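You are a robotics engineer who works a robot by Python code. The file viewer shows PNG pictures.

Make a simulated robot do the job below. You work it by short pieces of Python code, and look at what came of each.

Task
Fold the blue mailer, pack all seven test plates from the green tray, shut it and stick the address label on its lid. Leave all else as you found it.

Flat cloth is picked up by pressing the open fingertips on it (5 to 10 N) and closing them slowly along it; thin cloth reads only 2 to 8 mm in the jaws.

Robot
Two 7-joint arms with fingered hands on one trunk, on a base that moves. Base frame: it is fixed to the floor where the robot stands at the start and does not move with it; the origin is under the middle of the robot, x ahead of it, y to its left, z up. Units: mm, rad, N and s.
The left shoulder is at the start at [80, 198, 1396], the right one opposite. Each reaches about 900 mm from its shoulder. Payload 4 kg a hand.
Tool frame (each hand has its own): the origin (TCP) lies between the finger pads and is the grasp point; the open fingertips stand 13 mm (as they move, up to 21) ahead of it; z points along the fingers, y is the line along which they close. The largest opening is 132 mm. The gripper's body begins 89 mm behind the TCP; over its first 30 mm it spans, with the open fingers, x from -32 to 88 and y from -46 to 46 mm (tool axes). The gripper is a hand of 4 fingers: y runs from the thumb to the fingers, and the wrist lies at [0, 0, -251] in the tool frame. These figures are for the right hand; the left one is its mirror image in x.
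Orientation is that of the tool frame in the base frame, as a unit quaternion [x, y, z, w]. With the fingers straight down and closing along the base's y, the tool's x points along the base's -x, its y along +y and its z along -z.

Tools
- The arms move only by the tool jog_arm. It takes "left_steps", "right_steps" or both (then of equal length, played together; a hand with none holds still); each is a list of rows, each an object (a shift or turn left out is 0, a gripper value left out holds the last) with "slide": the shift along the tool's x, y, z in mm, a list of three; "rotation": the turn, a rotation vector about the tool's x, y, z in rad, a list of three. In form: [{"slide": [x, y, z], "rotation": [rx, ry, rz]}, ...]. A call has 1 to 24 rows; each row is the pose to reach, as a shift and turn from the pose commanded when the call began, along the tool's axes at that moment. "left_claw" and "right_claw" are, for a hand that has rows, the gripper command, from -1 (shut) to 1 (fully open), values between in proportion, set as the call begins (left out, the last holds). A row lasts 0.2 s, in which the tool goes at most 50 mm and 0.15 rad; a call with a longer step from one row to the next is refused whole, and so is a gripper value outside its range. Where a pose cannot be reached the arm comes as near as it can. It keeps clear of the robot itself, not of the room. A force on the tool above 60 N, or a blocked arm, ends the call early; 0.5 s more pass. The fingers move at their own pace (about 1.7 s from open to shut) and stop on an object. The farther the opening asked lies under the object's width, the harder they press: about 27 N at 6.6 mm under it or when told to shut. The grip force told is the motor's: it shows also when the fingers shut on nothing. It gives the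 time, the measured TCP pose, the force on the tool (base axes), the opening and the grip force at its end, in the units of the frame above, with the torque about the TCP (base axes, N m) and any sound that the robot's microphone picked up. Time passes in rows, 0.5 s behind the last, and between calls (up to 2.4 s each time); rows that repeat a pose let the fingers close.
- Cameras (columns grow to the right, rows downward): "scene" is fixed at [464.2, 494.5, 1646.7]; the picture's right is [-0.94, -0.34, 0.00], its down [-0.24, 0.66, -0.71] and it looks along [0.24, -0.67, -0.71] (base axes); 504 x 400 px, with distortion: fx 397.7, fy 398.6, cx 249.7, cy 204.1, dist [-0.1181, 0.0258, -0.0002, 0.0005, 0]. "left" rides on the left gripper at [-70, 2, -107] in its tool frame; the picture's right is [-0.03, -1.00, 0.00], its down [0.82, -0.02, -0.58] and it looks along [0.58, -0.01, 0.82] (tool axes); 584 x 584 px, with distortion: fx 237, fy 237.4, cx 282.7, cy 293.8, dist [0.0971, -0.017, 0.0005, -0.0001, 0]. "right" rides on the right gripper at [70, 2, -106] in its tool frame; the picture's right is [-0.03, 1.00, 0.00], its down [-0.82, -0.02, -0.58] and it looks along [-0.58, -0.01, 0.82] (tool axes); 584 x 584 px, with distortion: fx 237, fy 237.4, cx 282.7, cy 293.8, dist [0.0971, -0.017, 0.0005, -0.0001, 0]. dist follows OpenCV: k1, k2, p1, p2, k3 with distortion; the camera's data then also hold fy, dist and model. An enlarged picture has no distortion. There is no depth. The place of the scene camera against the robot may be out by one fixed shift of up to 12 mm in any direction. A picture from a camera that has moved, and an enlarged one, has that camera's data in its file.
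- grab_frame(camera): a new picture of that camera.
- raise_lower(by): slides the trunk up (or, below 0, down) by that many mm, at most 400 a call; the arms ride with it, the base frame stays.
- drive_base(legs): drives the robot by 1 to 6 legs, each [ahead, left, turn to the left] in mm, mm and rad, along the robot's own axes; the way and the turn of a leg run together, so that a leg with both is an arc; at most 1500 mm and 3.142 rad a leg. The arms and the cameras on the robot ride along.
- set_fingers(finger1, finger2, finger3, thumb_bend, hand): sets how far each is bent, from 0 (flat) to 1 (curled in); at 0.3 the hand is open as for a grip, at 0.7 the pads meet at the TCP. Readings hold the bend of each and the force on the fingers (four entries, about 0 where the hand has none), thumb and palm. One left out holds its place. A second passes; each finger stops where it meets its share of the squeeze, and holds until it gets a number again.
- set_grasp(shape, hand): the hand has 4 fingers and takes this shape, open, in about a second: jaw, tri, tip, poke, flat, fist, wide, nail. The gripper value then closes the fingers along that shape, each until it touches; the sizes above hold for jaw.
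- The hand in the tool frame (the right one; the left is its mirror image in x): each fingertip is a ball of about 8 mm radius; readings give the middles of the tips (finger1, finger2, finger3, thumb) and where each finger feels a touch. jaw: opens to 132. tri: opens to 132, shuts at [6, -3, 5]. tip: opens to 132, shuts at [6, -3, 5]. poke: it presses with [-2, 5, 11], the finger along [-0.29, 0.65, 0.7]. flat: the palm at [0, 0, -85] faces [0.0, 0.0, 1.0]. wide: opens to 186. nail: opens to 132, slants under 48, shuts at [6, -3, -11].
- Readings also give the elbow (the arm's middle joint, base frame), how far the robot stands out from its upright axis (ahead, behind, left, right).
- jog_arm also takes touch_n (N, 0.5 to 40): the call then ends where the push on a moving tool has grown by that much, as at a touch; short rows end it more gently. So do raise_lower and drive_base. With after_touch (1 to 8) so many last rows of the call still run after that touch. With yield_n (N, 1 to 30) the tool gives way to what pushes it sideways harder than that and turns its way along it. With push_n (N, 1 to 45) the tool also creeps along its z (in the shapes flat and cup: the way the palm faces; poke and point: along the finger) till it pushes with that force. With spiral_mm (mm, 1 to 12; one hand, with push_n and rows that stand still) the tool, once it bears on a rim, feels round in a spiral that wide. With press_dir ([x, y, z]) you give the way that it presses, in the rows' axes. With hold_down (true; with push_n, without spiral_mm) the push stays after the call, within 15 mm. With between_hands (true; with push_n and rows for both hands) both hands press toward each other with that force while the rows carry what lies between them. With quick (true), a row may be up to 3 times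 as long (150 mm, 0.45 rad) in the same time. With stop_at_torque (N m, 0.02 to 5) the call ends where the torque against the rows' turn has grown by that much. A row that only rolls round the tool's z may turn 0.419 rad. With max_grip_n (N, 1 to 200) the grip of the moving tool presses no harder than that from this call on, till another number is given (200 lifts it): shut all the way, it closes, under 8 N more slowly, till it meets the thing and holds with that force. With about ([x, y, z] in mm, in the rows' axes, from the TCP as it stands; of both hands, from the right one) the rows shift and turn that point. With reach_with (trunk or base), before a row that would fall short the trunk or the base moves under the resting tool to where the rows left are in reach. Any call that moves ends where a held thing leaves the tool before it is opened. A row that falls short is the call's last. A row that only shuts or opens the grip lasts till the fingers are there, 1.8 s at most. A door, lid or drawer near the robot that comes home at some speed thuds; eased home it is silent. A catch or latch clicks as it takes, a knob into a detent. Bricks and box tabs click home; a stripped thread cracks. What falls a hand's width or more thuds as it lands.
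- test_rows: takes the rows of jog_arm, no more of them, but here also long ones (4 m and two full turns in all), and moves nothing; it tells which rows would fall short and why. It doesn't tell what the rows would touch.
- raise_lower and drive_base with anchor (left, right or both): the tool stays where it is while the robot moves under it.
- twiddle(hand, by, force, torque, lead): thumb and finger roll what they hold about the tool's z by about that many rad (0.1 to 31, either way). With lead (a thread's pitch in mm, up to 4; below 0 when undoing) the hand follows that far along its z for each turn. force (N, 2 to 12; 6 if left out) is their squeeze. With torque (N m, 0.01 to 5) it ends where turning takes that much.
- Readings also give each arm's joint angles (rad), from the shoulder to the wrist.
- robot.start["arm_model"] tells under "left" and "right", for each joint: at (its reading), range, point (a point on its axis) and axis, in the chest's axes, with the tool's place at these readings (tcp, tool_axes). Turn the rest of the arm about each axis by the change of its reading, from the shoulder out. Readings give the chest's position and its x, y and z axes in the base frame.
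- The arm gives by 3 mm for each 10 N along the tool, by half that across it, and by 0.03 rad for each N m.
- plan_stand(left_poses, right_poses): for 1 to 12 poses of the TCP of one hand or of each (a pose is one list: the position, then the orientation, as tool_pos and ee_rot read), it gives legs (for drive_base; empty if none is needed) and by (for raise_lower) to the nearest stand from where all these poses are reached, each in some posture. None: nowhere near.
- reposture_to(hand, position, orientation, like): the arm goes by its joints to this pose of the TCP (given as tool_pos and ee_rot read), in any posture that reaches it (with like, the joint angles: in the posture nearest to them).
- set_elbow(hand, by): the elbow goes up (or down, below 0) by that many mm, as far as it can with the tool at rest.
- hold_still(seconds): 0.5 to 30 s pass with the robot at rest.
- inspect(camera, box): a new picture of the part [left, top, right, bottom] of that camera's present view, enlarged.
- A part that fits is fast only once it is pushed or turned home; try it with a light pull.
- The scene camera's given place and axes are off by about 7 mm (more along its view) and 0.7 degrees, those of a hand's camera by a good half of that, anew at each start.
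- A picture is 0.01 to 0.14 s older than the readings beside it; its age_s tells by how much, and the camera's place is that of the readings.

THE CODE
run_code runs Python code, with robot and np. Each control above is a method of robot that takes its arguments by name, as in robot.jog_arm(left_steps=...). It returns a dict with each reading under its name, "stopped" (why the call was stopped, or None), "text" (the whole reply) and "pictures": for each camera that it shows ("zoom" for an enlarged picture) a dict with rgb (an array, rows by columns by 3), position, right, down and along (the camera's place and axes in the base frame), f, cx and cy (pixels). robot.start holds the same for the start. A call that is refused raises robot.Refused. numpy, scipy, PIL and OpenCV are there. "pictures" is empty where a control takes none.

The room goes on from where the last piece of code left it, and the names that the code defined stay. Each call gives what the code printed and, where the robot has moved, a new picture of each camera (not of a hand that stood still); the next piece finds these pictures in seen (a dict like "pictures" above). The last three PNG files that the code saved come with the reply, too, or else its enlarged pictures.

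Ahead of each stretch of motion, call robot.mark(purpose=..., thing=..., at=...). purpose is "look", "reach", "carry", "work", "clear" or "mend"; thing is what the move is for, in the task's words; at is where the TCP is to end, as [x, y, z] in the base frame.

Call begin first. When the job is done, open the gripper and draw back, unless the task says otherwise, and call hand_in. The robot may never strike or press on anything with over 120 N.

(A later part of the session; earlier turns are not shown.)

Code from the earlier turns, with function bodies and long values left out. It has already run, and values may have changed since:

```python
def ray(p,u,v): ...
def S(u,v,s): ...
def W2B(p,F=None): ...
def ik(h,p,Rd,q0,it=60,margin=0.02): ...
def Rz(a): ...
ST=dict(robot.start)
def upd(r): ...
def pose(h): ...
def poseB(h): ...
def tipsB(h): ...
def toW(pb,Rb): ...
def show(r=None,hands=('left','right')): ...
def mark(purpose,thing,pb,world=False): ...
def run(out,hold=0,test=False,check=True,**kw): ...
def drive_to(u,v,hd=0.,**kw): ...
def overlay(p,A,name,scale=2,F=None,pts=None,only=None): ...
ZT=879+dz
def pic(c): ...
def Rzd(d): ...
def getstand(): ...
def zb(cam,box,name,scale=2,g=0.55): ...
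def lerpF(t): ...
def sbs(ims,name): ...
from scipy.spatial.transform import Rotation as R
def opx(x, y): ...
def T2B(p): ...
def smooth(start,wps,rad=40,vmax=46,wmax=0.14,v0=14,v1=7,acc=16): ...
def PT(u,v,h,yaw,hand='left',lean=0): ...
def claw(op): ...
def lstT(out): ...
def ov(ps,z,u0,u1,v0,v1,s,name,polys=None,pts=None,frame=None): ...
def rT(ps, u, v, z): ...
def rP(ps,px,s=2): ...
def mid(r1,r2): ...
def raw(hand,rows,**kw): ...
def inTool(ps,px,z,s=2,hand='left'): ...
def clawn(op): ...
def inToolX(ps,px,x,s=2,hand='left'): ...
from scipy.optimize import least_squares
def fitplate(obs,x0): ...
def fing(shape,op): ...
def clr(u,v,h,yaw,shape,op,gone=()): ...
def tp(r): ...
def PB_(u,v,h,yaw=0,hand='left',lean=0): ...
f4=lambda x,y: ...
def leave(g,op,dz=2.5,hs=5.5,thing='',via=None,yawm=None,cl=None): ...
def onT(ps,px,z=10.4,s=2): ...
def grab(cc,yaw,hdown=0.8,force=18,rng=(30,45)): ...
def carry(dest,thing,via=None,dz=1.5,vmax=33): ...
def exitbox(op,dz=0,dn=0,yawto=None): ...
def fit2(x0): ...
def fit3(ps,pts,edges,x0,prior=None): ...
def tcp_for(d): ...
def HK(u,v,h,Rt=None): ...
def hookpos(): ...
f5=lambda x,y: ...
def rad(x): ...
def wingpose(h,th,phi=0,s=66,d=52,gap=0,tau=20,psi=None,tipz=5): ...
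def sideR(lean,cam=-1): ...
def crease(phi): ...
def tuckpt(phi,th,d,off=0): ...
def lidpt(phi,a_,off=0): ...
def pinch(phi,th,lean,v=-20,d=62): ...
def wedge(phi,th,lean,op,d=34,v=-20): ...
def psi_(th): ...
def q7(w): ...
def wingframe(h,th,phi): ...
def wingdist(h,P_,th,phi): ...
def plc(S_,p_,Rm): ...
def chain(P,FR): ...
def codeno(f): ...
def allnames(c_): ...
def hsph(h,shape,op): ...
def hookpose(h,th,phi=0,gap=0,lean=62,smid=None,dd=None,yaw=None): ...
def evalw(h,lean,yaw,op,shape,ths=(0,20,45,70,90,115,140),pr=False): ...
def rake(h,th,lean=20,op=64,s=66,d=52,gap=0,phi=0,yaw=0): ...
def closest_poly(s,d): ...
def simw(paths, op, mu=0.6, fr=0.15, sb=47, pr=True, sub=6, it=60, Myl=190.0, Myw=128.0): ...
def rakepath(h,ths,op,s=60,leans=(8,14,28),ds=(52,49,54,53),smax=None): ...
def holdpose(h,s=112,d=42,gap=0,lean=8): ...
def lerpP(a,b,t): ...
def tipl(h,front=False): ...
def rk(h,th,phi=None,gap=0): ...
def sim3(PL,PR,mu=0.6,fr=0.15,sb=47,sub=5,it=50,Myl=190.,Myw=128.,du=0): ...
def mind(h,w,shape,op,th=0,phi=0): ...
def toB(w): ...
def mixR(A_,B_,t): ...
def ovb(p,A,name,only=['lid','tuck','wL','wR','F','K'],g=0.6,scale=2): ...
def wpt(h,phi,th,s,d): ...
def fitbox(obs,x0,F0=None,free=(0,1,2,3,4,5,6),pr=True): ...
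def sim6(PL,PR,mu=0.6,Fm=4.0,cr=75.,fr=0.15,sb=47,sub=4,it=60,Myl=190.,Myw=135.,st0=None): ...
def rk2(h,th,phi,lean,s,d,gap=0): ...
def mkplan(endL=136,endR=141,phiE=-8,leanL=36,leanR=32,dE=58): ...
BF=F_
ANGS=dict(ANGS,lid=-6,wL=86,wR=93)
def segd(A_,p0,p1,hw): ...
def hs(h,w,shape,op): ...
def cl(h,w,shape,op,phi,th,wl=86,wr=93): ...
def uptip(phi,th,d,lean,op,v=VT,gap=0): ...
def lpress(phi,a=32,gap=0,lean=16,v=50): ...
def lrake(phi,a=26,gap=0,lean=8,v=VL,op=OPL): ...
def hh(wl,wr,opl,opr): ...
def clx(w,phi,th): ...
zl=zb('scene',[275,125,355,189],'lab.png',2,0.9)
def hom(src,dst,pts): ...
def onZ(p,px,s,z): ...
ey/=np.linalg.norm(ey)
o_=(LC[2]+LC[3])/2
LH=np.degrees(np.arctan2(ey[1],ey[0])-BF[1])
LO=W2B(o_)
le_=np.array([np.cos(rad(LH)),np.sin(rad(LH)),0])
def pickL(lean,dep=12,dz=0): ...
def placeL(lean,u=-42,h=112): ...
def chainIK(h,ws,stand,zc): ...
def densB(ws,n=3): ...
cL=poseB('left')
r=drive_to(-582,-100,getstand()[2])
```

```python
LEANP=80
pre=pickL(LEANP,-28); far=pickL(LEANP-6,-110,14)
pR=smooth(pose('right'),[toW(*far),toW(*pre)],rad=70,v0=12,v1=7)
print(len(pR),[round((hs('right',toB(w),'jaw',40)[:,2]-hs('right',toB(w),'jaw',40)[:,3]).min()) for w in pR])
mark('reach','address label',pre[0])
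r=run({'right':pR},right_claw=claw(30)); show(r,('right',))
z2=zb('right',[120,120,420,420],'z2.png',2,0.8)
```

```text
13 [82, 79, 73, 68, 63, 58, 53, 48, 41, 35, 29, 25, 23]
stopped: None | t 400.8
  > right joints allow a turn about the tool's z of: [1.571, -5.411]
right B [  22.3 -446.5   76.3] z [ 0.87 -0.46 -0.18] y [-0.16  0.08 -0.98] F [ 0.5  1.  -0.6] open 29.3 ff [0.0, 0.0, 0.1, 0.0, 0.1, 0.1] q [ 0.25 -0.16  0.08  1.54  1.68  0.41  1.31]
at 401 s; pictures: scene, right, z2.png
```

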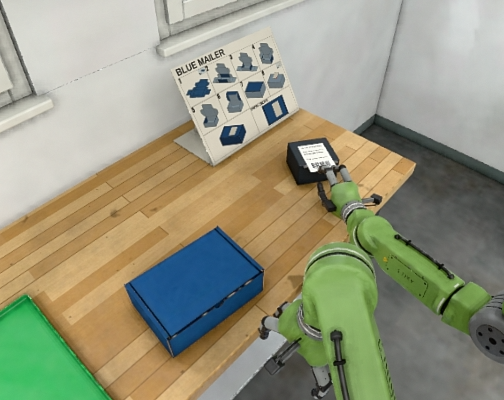

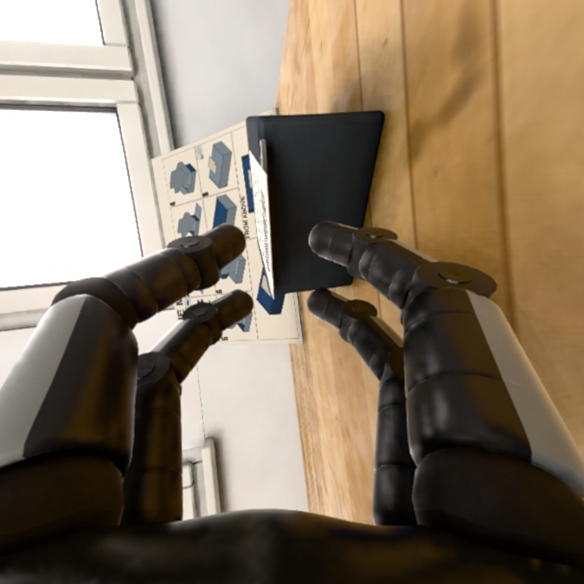

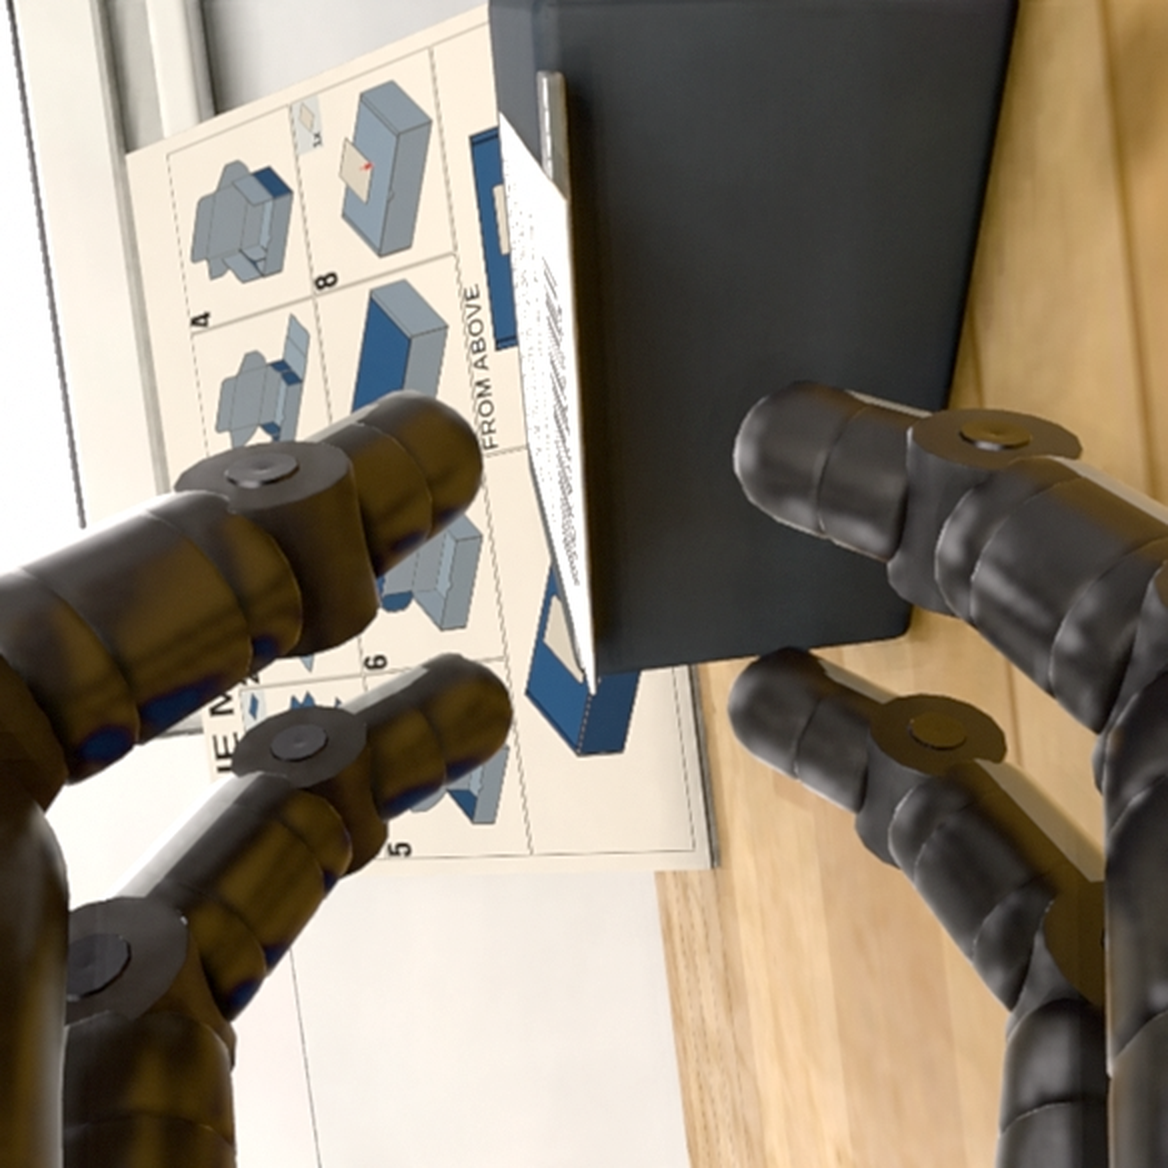

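```python
def tri2(a,b):
    (c1,d1),(c2,d2)=ray(a[0],*S(*a[1],a[2])),ray(b[0],*S(*b[1],b[2]))
    t=np.linalg.lstsq(np.c_[d1,-d2],c2-c1,rcond=None)[0]; p1=c1+t[0]*d1; p2=c2+t[1]*d2; return (p1+p2)/2,np.linalg.norm(p1-p2)
T=[]
for a_,b_ in (((776,532),(568,200)),((448,586),(594,692)),((593,226),(499,117))):
    p_,e_=tri2((zl,a_,2),(z2,b_,2)); T.append(W2B(p_)); print(W2B(p_).round(1),round(e_,1))
mid_=(T[0]+T[1])/2; print('end middle',mid_.round(1),'was',LO.round(1),'width',np.linalg.norm(T[0]-T[1]).round(1))
print(tipsB('right').round(1))
```

```text
[  33.8 -496.1   76.2] 0.2
[  69.6 -429.2   75.7] 0.7
[ 133.4 -548.3   77.1] 0.3
end middle [  51.7 -462.7   75.9] was [  52.1 -463.2   75.1] width 75.9
[[  15.1 -462.8   54.2]
 [  31.1 -431.    53.5]
 [  39.  -434.2   96.7]
 [  21.4 -466.2   97. ]]
at 401 s; pictures: none, as the robot has not moved
```

```python
LO=mid_.copy(); pk=pickL(LEANP,12.5)
mark('reach','address label',pk[0])
r=run({'right':smooth(pose('right'),[toW(*pk)],vmax=16,v0=8,v1=5)}); show(r,('right',))
r=upd(robot.jog_arm(right_steps=[{'slide':[0,0,0]}],right_claw=-1,max_grip_n=15)); show(r,('right',)); print(tipsB('right').round(1))
z2=zb('right',[120,100,420,400],'z2.png',2,0.8); zl2=zb('scene',[275,130,365,202],'lab.png',2,0.9)
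```

```text
stopped: None | t 402.0
  > right joints allow a turn about the tool's z of: [1.571, -5.411]
right B [  59.3 -466.7   76.3] z [ 0.87 -0.46 -0.17] y [-0.15  0.08 -0.99] F [ 0.2 -0.4  0.5] open 29.3 ff [0.0, 0.0, 0.0, 0.1, 0.0, 0.0] q [ 0.29 -0.04  0.07  1.42  1.66  0.35  1.34]
stopped: None | t 403.7
  > right joints allow a turn about the tool's z of: [1.571, -5.411]
right B [  59.3 -466.5   76.6] z [ 0.87 -0.46 -0.17] y [-0.15  0.08 -0.99] F [ 0.7 -0.3 -0.1] open 0.0 ff [8.2, 7.3, 7.8, 0.0, 7.9, 0.0] q [ 0.29 -0.04  0.07  1.42  1.66  0.35  1.34]
[[  54.2 -484.3   70.8]
 [  71.3 -452.2   69.8]
 [  72.8 -453.2   81.8]
 [  56.2 -485.7   82.6]]
at 404 s; pictures: scene, right, z2.png, lab.png
```

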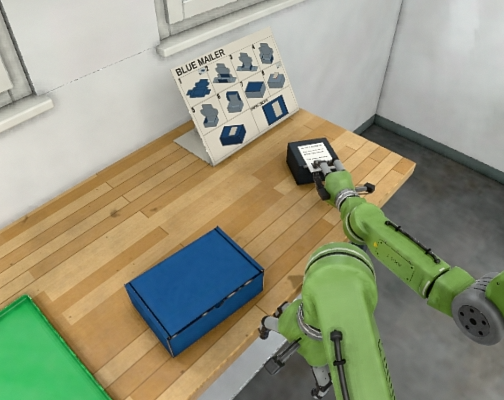

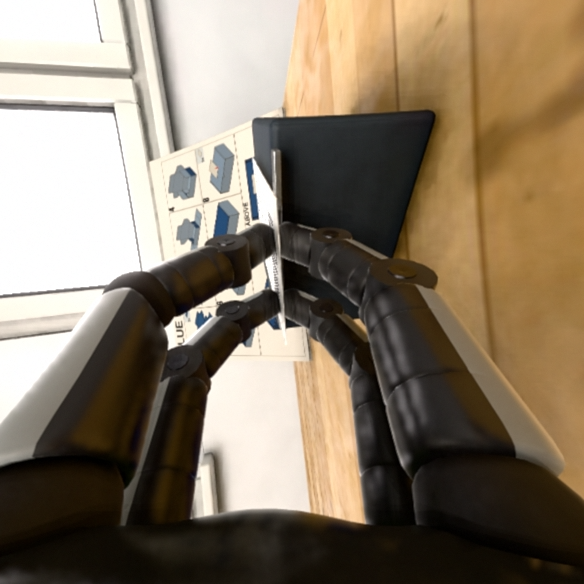

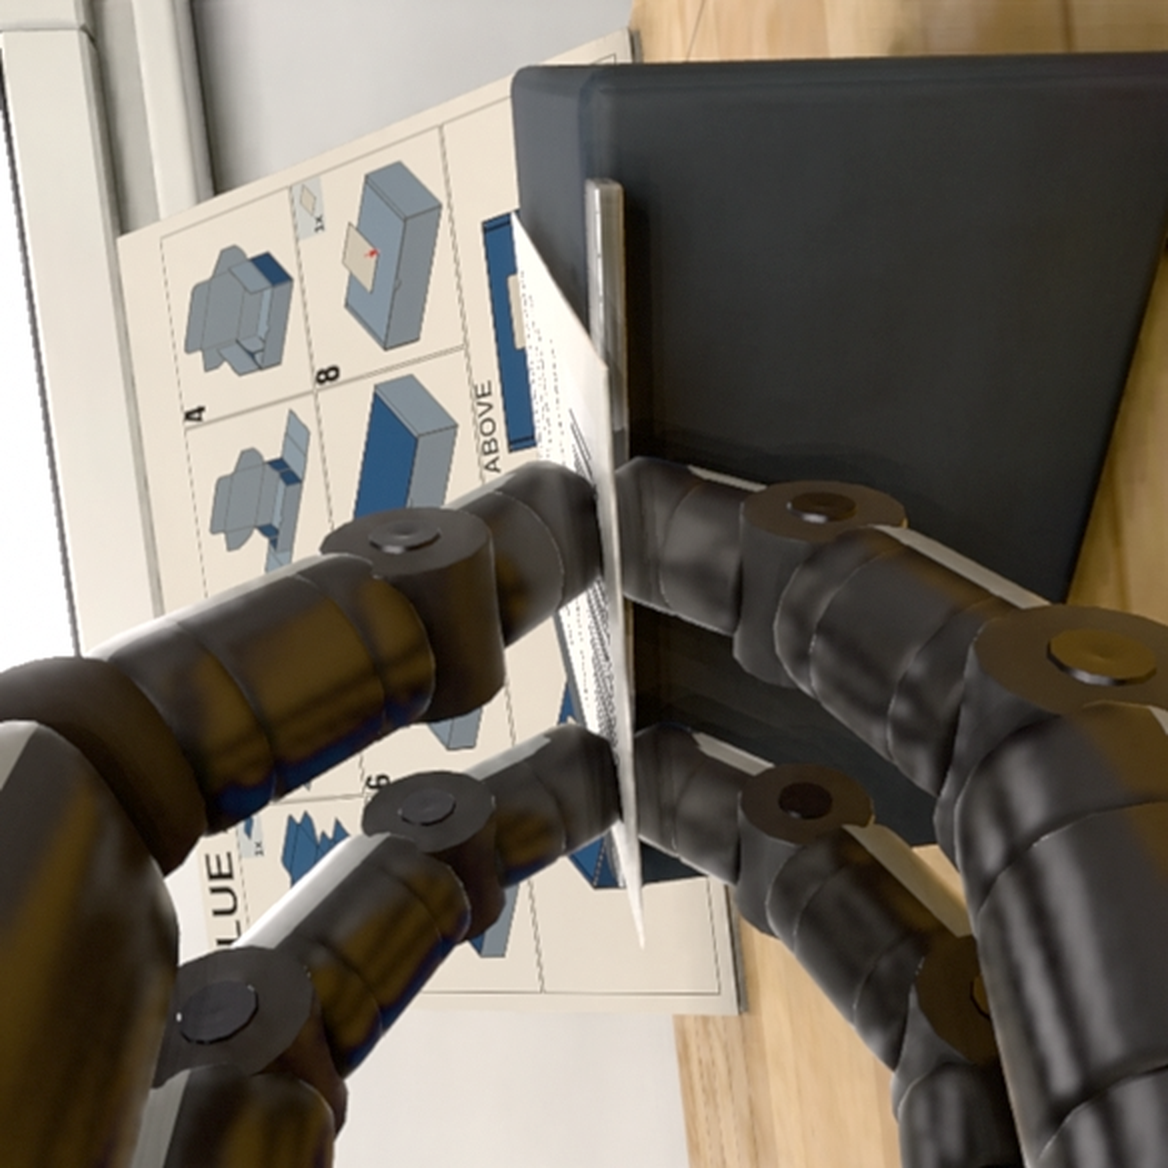

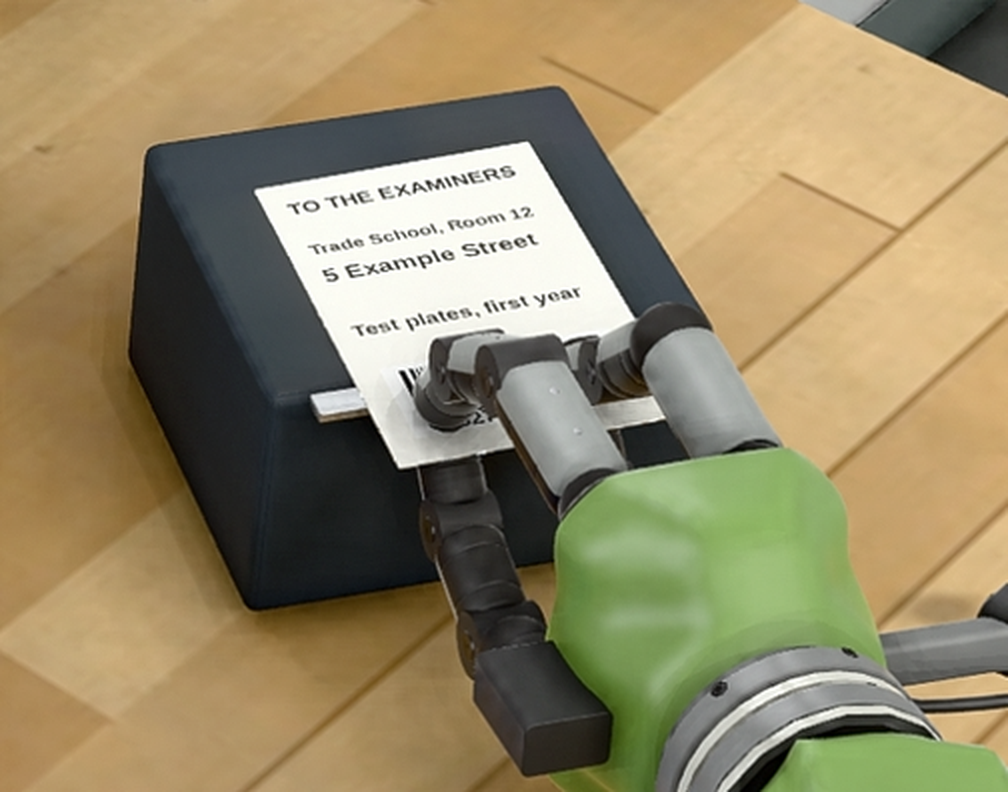

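```python
c0=poseB('right')
rows=[(c0[0]+le_*f_+[0,0,z_],Rzd(LH)@sideR(l_)) for f_,z_,l_ in ((0.3,4,80),(1,11,79),(2,20,78),(3,30,77),(3,40,76),(1,50,76),(-3,57,76))]
mark('carry','address label',rows[-1][0])
r=run({'right':[toW(*w) for w in rows]},touch_n=7); show(r,('right',))
z2=zb('right',[120,60,460,400],'z2.png',2,0.8); zl2=zb('scene',[275,120,365,192],'lab.png',2,0.9)
```

```text
stopped: None | t 406.4
  > right joints allow a turn about the tool's z of: [2.443, -4.887]
right B [  56.7 -464.8  134.6] z [ 0.86 -0.46 -0.24] y [-0.21  0.11 -0.97] F [-0.5  1.1 -0.2] open 0.0 ff [13.2, 13.0, 13.3, 0.1, 13.0, 0.0] q [ 0.29 -0.23  0.42  1.47  2.27  0.52  0.64]
at 406 s; pictures: scene, right, z2.png, lab.png
```

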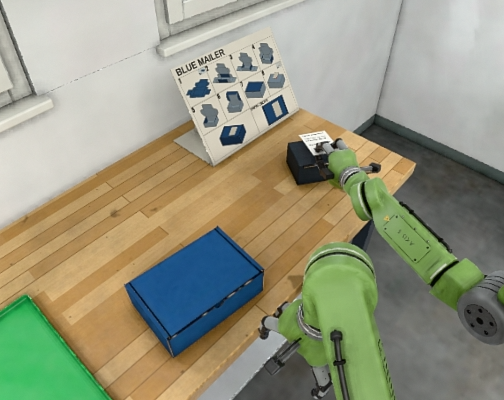

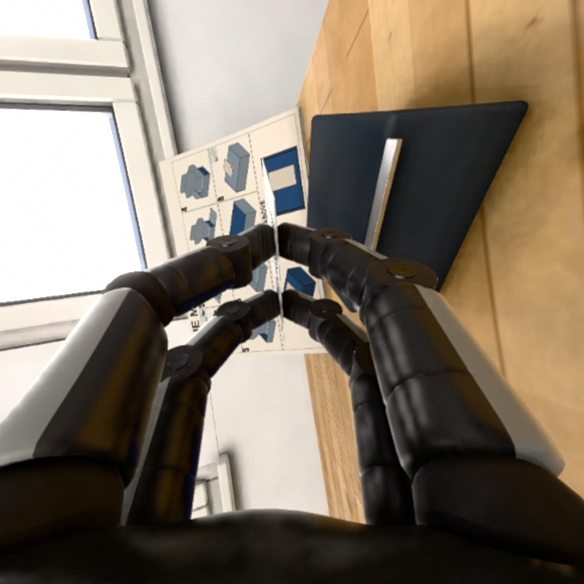

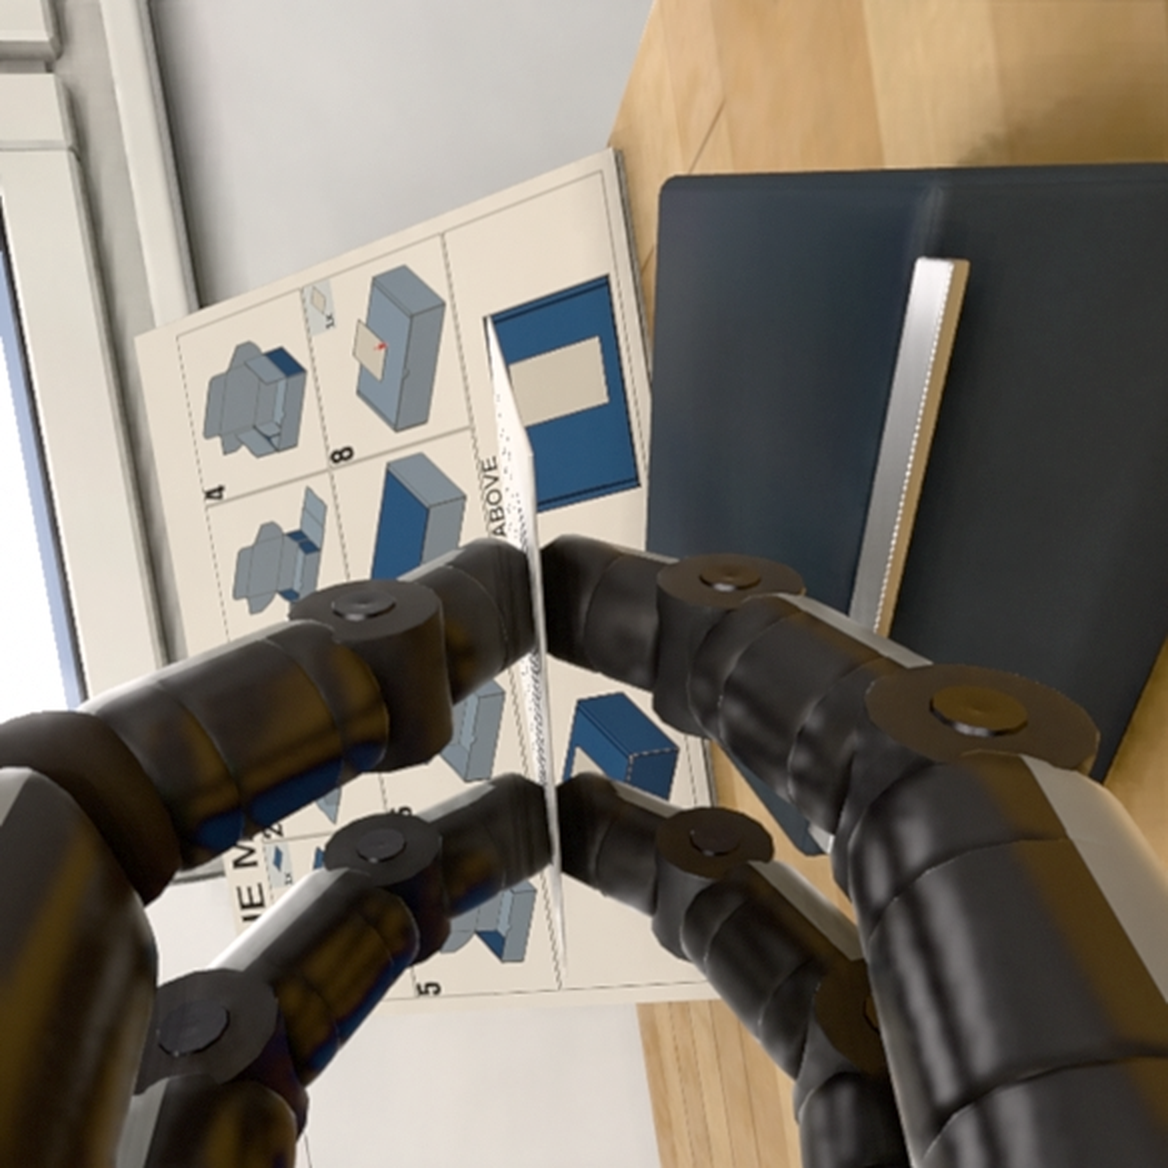

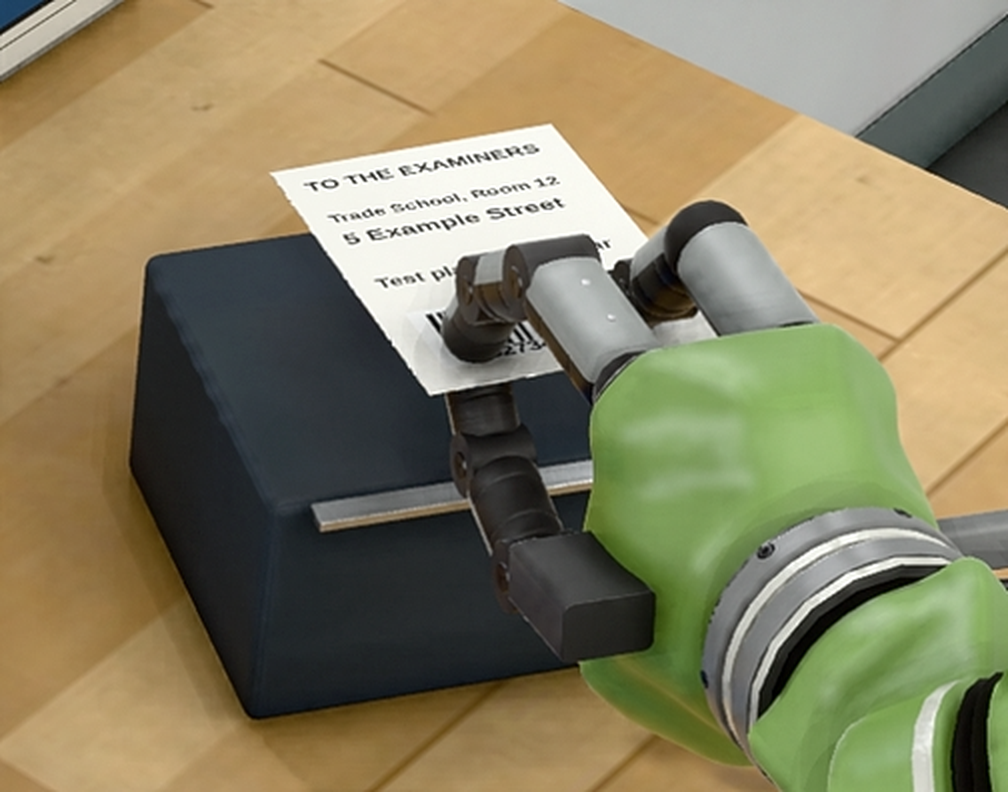

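```python
pw,Rw=pose('right')
for a_,b_ in (((552,124),(487,316)),((429,395),(565,965))):
    p_,e_=tri2((zl2,a_,2),(z2,b_,2)); print((Rw.T@(p_-pw)).round(1),W2B(p_).round(1),round(e_,1))
def fitlab(obs,x0=(0,0,-7.5,0,0,0),hand='right'):
    pw,Rw=pose(hand); loc={'nl':(-38.15,0,0),'nr':(38.15,0,0),'fl':(-38.15,0,114.2),'fr':(38.15,0,114.2)}
    def P(x,k): return x[:3]+R.from_rotvec(np.radians(x[3:])).apply(loc[k])
    def rs(x):
        o=[]
        for p,px,s,k in obs:
            c,d=ray(p,*S(*px,s)); o.append(np.cross(pw+Rw@P(x,k)-c,d))
        return np.concatenate(o)
    s=least_squares(rs,np.array(x0,float)); print('x',s.x.round(1),'res',np.linalg.norm(s.fun.reshape(-1,3),axis=1).round(1))
    return {k:P(s.x,k) for k in loc}
LT=fitlab([(zl2,(552,124),2,'fr'),(zl2,(271,172),2,'fl'),(zl2,(429,395),2,'nl'),(z2,(487,316),2,'fr'),(z2,(565,965),2,'nl'),(z2,(531,452),2,'nr')]); print({k:v.round(1) for k,v in LT.items()})
```

```text
[ 37.4 -13.2 104. ] [ 130.9 -546.8  122.3] 0.8
[-36.9   1.8  -6.2] [  68.4 -429.1  134.3] 2.4
x [ 0.6  0.  -7.   5.6 -0.1 -2.5] res [1.  0.3 0.9 1.1 1.8 0.6]
{'nl': array([-37.5,   1.7,  -7.1]), 'nr': array([38.7, -1.6, -7. ]), 'fl': array([-38.1,  -9.5, 106.6]), 'fr': array([ 38.1, -12.8, 106.6])}
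at 406 s; pictures: none, as the robot has not moved
```

```python
zs=zb('scene',[110,215,290,358],'zs.png',2,0.7)
ovb(zs,dict(ANGS,lid=91.7,tuck=88.5),'zs2.png',only=['lid','F','SL','K','SR'])
```

```text
at 406 s; pictures: zs.png, zs2.png
```

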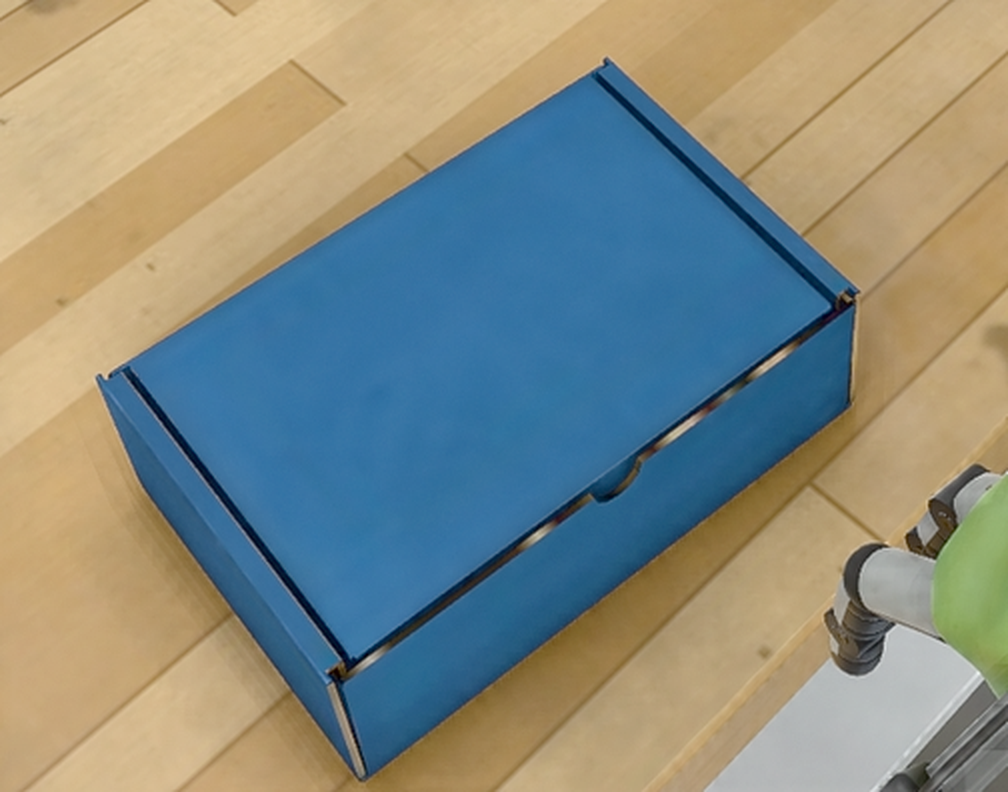

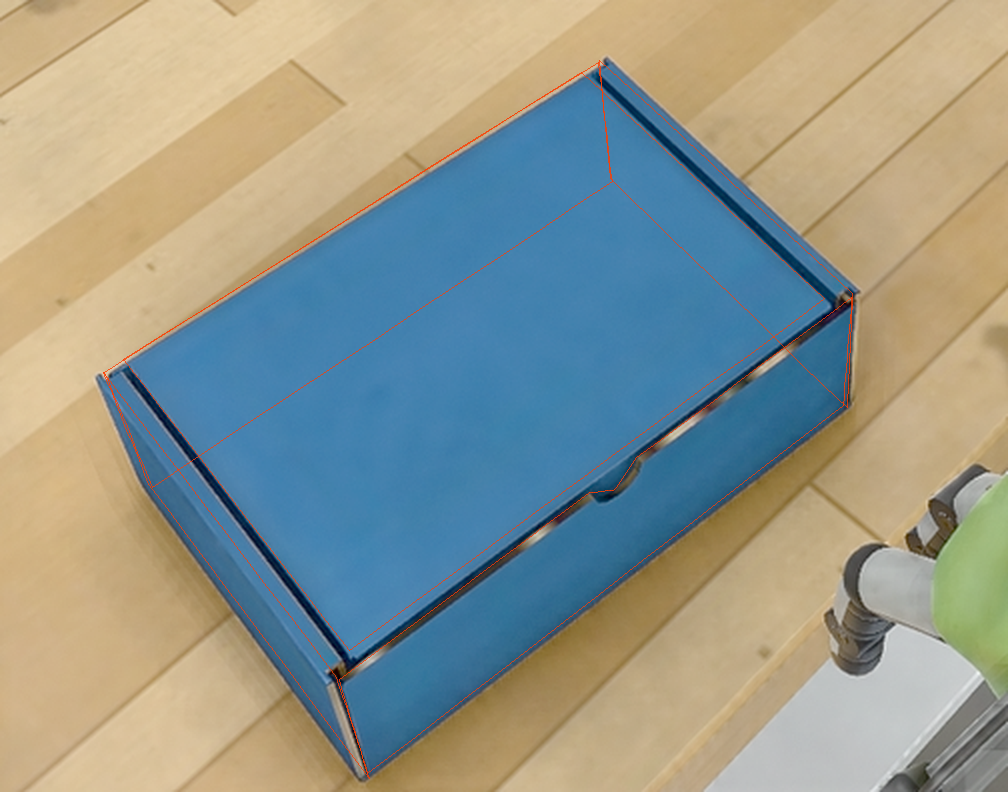

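```python
Ft=(LT['fl']+LT['fr'])/2; HL=82.6; UF=58.5; VLB=-18
def labpose(lean,hfar,u=UF,v=VLB):
    Rm=sideR(lean)@Rzd(2.0); return np.array([u,v,HL+hfar])-Rm@Ft,Rm
hv=labpose(64,9); print(hv[0].round(1),{k:(hv[0]+hv[1]@v).round(1) for k,v in LT.items()})
OPP=74; LEP=20
def lpad(u,v,gap,lean=LEP,op=OPP):
    Rm=sideR(lean); return np.array([u,v,HL+8+gap])-Rm@np.array([0,op/2+8,5.]),Rm
hovL=lpad(42,48,32); print(hovL[0].round())
pR=smooth(pose('right'),[toW(np.array([-25,-330,165.]),Rzd(LH*.7)@sideR(73)),toW(hv[0]+[-4,-110,24],Rzd(LH*.15)@sideR(67)),toW(*hv)],rad=[70,50],v0=12,v1=7)
pL=smooth(pose('left'),[toW(np.array([-120,40,165.]),sideR(13)),toW(*hovL)],rad=80,v0=12,v1=7,vmax=40)
print(len(pR),len(pL)); pL+=[pL[-1]]*(len(pR)-len(pL))
print([round(min((toB(w)[0]+toB(w)[1]@v)[2] for v in LT.values())) for w in pR]); print([hh(toB(a_),toB(b_),OPP,0) for a_,b_ in zip(pL,pR)])
print([round((hs('right',toB(w),'jaw',0)[:,2]-hs('right',toB(w),'jaw',0)[:,3]).min()) for w in pR])
lowR=(labpose(56,0)[0]+[0,0,-18],labpose(56,0)[1])
print(run({'left':pL+[toW(*lpad(44,-18,20)),toW(*lpad(44,-18,0)),toW(*lpad(44,-18,0))],'right':pR+[toW(*labpose(64,0)),toW(*lowR),toW(lowR[0]+[-50,0,15],lowR[1])]},test=True))
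```

```text
[-42.2 -17.6 128.3] {'nl': array([-48.7,  20. , 131.1]), 'nr': array([-48.4, -56.3, 131.6]), 'fl': array([58.3, 20.1, 91.3]), 'fr': array([ 58.7, -56.1,  91.9])}
[ 83.  48. 143.]
14 12
[120, 124, 131, 137, 139, 136, 131, 126, 120, 112, 104, 97, 93, 91]
[252, 232, 209, 195, 189, 180, 160, 141, 123, 95, 70, 55, 45, 40]
[96, 102, 111, 119, 123, 125, 123, 122, 119, 114, 108, 103, 100, 98]
TEST 17 rows: right hand would fall short: row 17 (row 17: the arm would meet the other arm; short by 33.0 mm and 0.0 rad; the last pose is in reach with the trunk moved by -250.0 mm; with reach_with the robot looks for a place from which the rows are in reach)
left fingertips at the last pose, as now bent (base frame): [[755.0, 74.0, 966.0], [737.0, 43.0, 966.0], [837.0, -12.0, 1009.0], [855.0, 19.0, 1009.0]]
right fingertips at the last pose, as now bent (base frame): [[640.0, 97.0, 1002.0], [656.0, 129.0, 1003.0], [662.0, 126.0, 1010.0], [644.0, 95.0, 1011.0]]
False
at 406 s; pictures: scene
```

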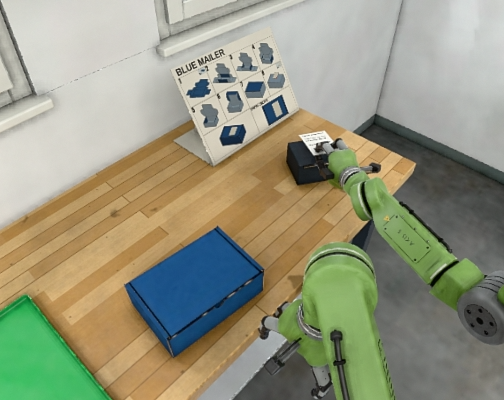

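```python
def lowpose(lean,slope):
    Rm=sideR(lean)@Rzd(2.0); pin=np.array([UF-102.2*np.cos(rad(slope)),VLB,HL+102.2*np.sin(rad(slope))]); return pin-Rm@np.array([0,0,5.]),Rm
for lean,slope in ((64,20),(60,16),(58,15.5)):
    lowR=lowpose(lean,slope); A_=hs('right',lowR,'jaw',0); m=A_[:,0]>-92; A2=hs('right',lowR,'jaw',12); m2=A2[:,0]>-92
    print(lean,slope,lowR[0].round(),'clear over lid',round((A_[m,2]-A_[m,3]).min()-HL,1),round((A2[m2,2]-A2[m2,3]).min()-HL,1))
    Rr=[toW(*labpose(64,0)),toW(*lowR),toW(lowR[0]+[-28,-3,0],lowR[1]),toW(lowR[0]+[-55,-45,0],sideR(62)),toW(np.array([-115,-75,70.]),sideR(66)),toW(np.array([-95,-70,50.]),sideR(66)),toW(np.array([-95,-70,50.]),sideR(66))]
    Ll=[toW(*lpad(44,-18,20)),toW(*lpad(44,-18,0)),toW(*lpad(44,-18,0)),toW(*lpad(44,-18,0)),toW(*lpad(44,-18,0)),toW(*lpad(44,-18,0)),toW(*lpad(-50,-30,0))]
    print(run({'left':pL+Ll,'right':pR+Rr},test=True))
```

```text
64 20 [-42. -18. 120.] clear over lid 7.9 4.7
TEST 21 rows: every row is in reach
True
60 16 [-44. -18. 113.] clear over lid 4.1 0.0
TEST 21 rows: right hand would fall short: row 17 (row 17: the arm would meet the other arm; short by 15.0 mm and 0.0 rad; the last pose is in reach with the trunk moved by -350.0 mm; with reach_with the robot looks for a place from which the rows are in reach)
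left fingertips at the last pose, as now bent (base frame): [[666.0, 109.0, 966.0], [649.0, 78.0, 966.0], [749.0, 23.0, 1009.0], [767.0, 54.0, 1009.0]]
right fingertips at the last pose, as now bent (base frame): [[608.0, 55.0, 923.0], [624.0, 87.0, 922.0], [628.0, 85.0, 931.0], [611.0, 53.0, 933.0]]
False
58 15.5 [-44. -18. 113.] clear over lid 4.2 0.2
TEST 21 rows: right hand would fall short: row 17 (row 17: the arm would meet the other arm; short by 25.0 mm and 0.0 rad; the last pose is in reach with the trunk moved by -350.0 mm; with reach_with the robot looks for a place from which the rows are in reach)
left fingertips at the last pose, as now bent (base frame): [[666.0, 109.0, 966.0], [649.0, 78.0, 966.0], [749.0, 23.0, 1009.0], [767.0, 54.0, 1009.0]]
right fingertips at the last pose, as now bent (base frame): [[608.0, 55.0, 923.0], [624.0, 87.0, 922.0], [628.0, 85.0, 931.0], [611.0, 53.0, 933.0]]
False
at 406 s; pictures: scene
```

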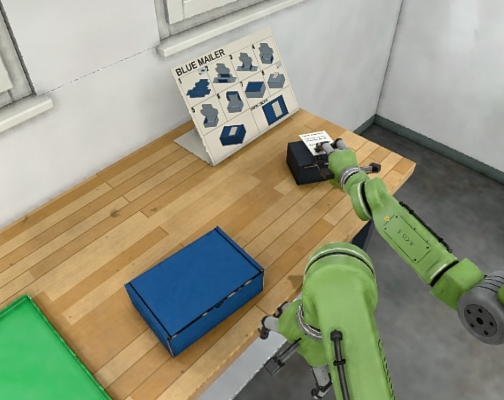

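```python
mark('carry','address label',hv[0])
r=run({'left':pL,'right':pR},left_claw=clawn(OPP)); show(r)
pl_=pic('left'); pr_=pic('right'); ps_=pic('scene')
pb,Rb=poseB('right'); pts=np.array([pb+Rb@v for v in LT.values()]); print(pts.round(1))
A=dict(ANGS,lid=91.7,tuck=88.5)
overlay(pl_,A,'ovl.png',2,pts=pts,only=['lid']); overlay(pr_,A,'ovr.png',2,pts=pts,only=['lid'])
```

```text
stopped: None | t 410.3
  > left joints allow a turn about the tool's z of: [2.618, -3.491]
  > right joints allow a turn about the tool's z of: [2.269, -4.189]
left B [ 82.7  47.6 145.8] z [ 0.34 -0.01 -0.94] y [-0.94 -0.   -0.34] F [ 0.6  0.2 -0.1] open 71.7 ff [0.0, 0.0, 0.0, 0.1, 0.1, 0.0] q [-0.21  0.37  0.69  0.84  2.51  1.88 -0.49]
right B [-41.3 -17.  126.4] z [ 0.9  -0.   -0.43] y [-0.43  0.03 -0.9 ] F [-0.2  0.7 -0.5] open 0.0 ff [13.2, 13.0, 13.3, 0.1, 12.9, 0.0] q [-0.79 -0.23  0.51  1.49  1.86  1.28  0.73]
[[-47.7  20.6 129. ]
 [-47.6 -55.7 129.8]
 [ 59.5  20.3  89.7]
 [ 59.6 -56.   90.5]]
at 410 s; pictures: scene, right, left, ovl.png, ovr.png
```

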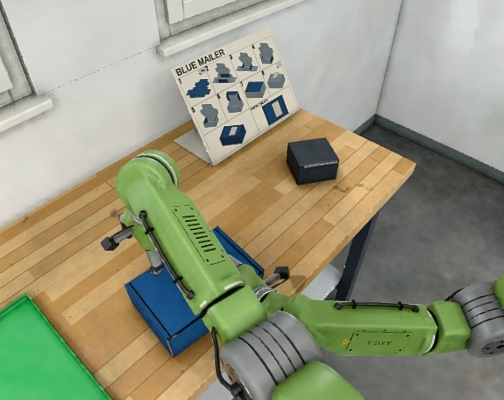

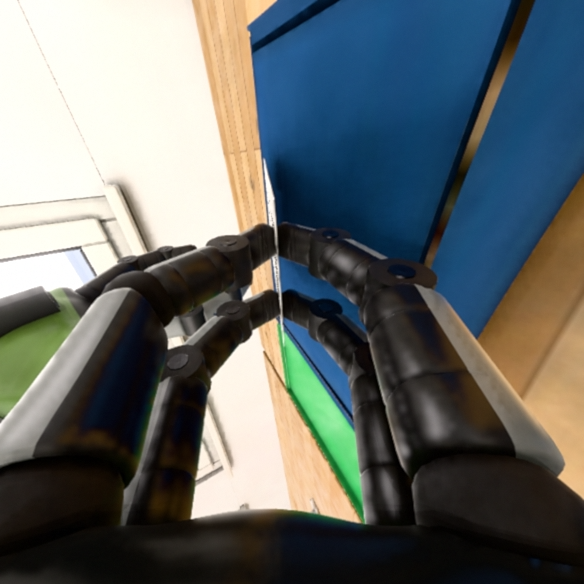

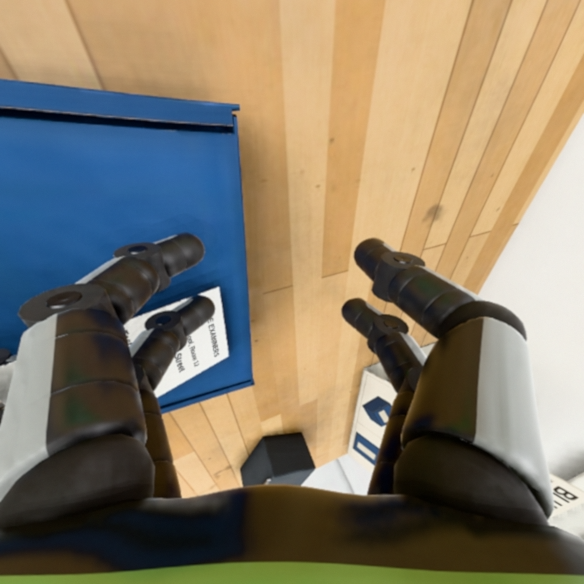

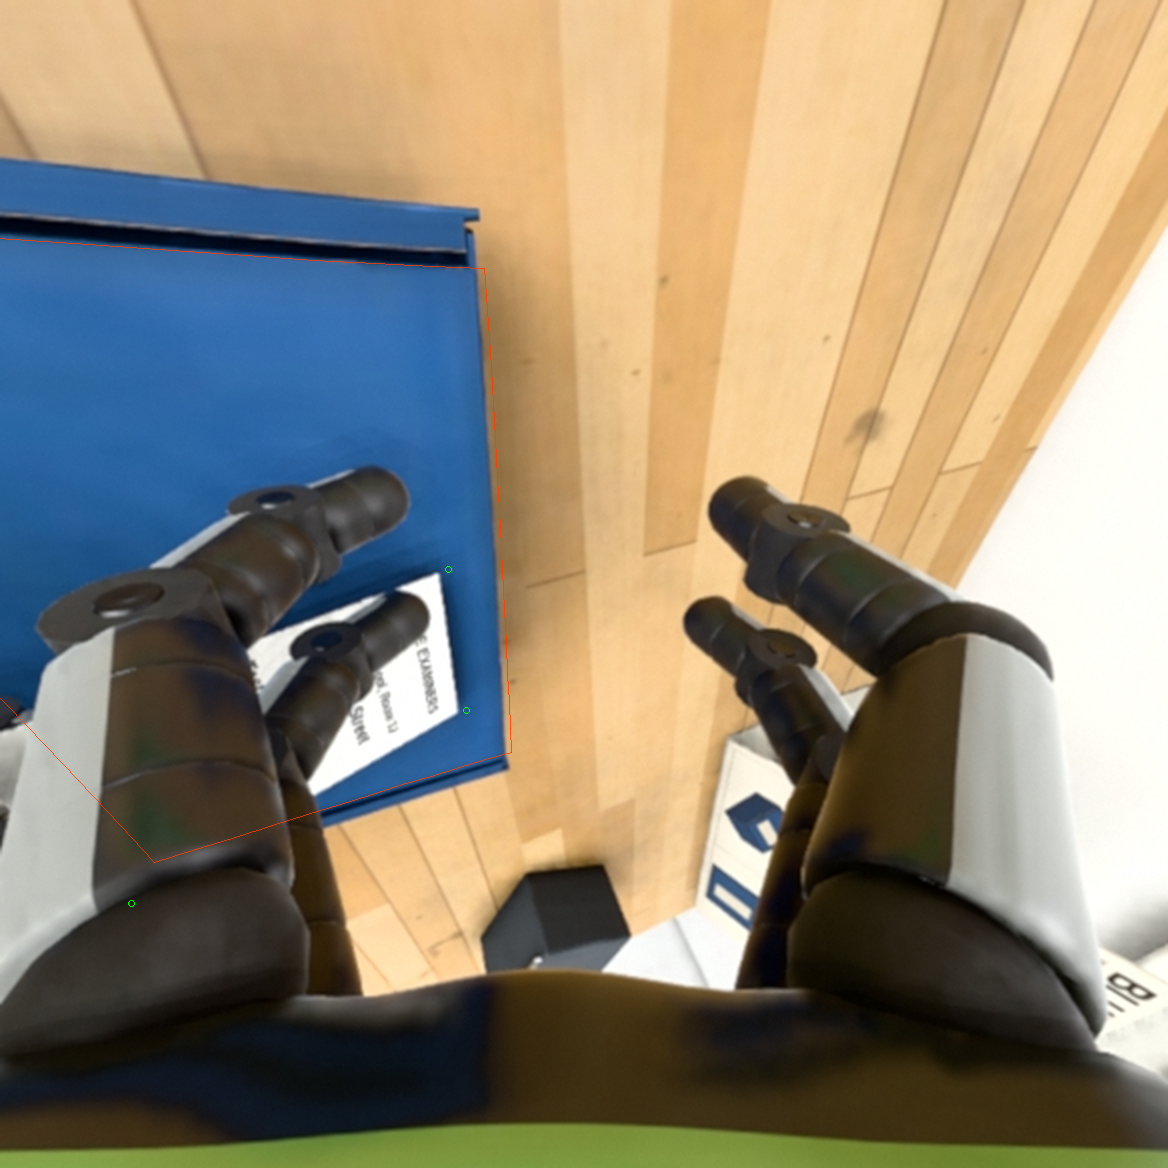

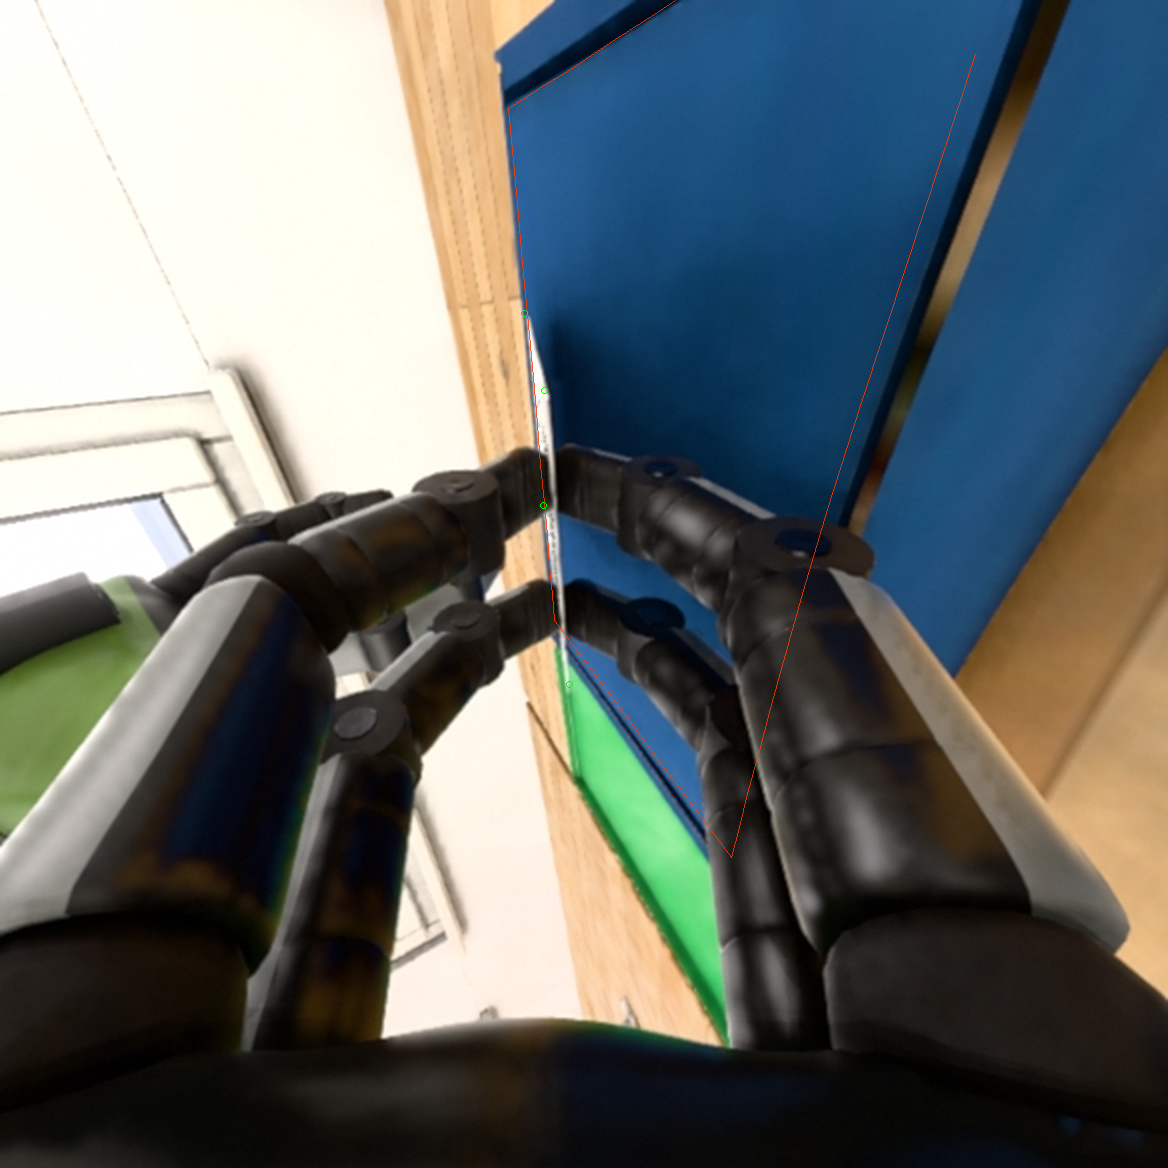

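```python
cR=poseB('right'); cL=poseB('left'); dn_=labpose(64,-0.8,u=58.5)
PRk=[lerpP(cR,dn_,t) for t in (.2,.55,.85,1,1,1,1,1)]
PLk=[lpad(*a_) for a_ in ((42,40,33),(43,20,32),(44,-2,28),(45,-14,21),(45,-18,13),(45,-18,7),(45,-18,3),(45,-18,0.5))]
mark('carry','address label',dn_[0])
r=run({'left':[toW(*w) for w in PLk],'right':[toW(*w) for w in PRk]}); show(r); print(tipsB('left').round(1))
z1=zb('left',[80,200,320,440],'z1.png',2,0.8); z2=zb('right',[170,110,410,350],'z2.png',2,0.7)
```

```text
stopped: None | t 412.4
  > left joints allow a turn about the tool's z of: [2.793, -0.873]
  > right joints allow a turn about the tool's z of: [2.269, -3.84]
left B [ 84.5 -18.7 116.2] z [ 0.34  0.   -0.94] y [-0.94  0.   -0.34] F [-0.1 -0.3  6.9] open 71.8 ff [3.6, 3.5, 0.0, 0.0, 0.1, 0.0] q [-0.34  0.45  0.56  0.78  2.52  1.75 -0.31]
right B [-42.7 -17.7 118.8] z [ 0.9   0.   -0.44] y [-0.44  0.03 -0.9 ] F [ 0.2 -0.2 -0.2] open 0.0 ff [13.1, 13.7, 12.8, 0.1, 13.8, 0.0] q [-0.78 -0.24  0.5   1.49  1.88  1.25  0.74]
[[ 47.   -0.4  97.5]
 [ 46.7 -36.7  96.6]
 [129.  -36.5 126.8]
 [128.6  -0.8 127. ]]
at 412 s; pictures: scene, right, left, z1.png, z2.png
```

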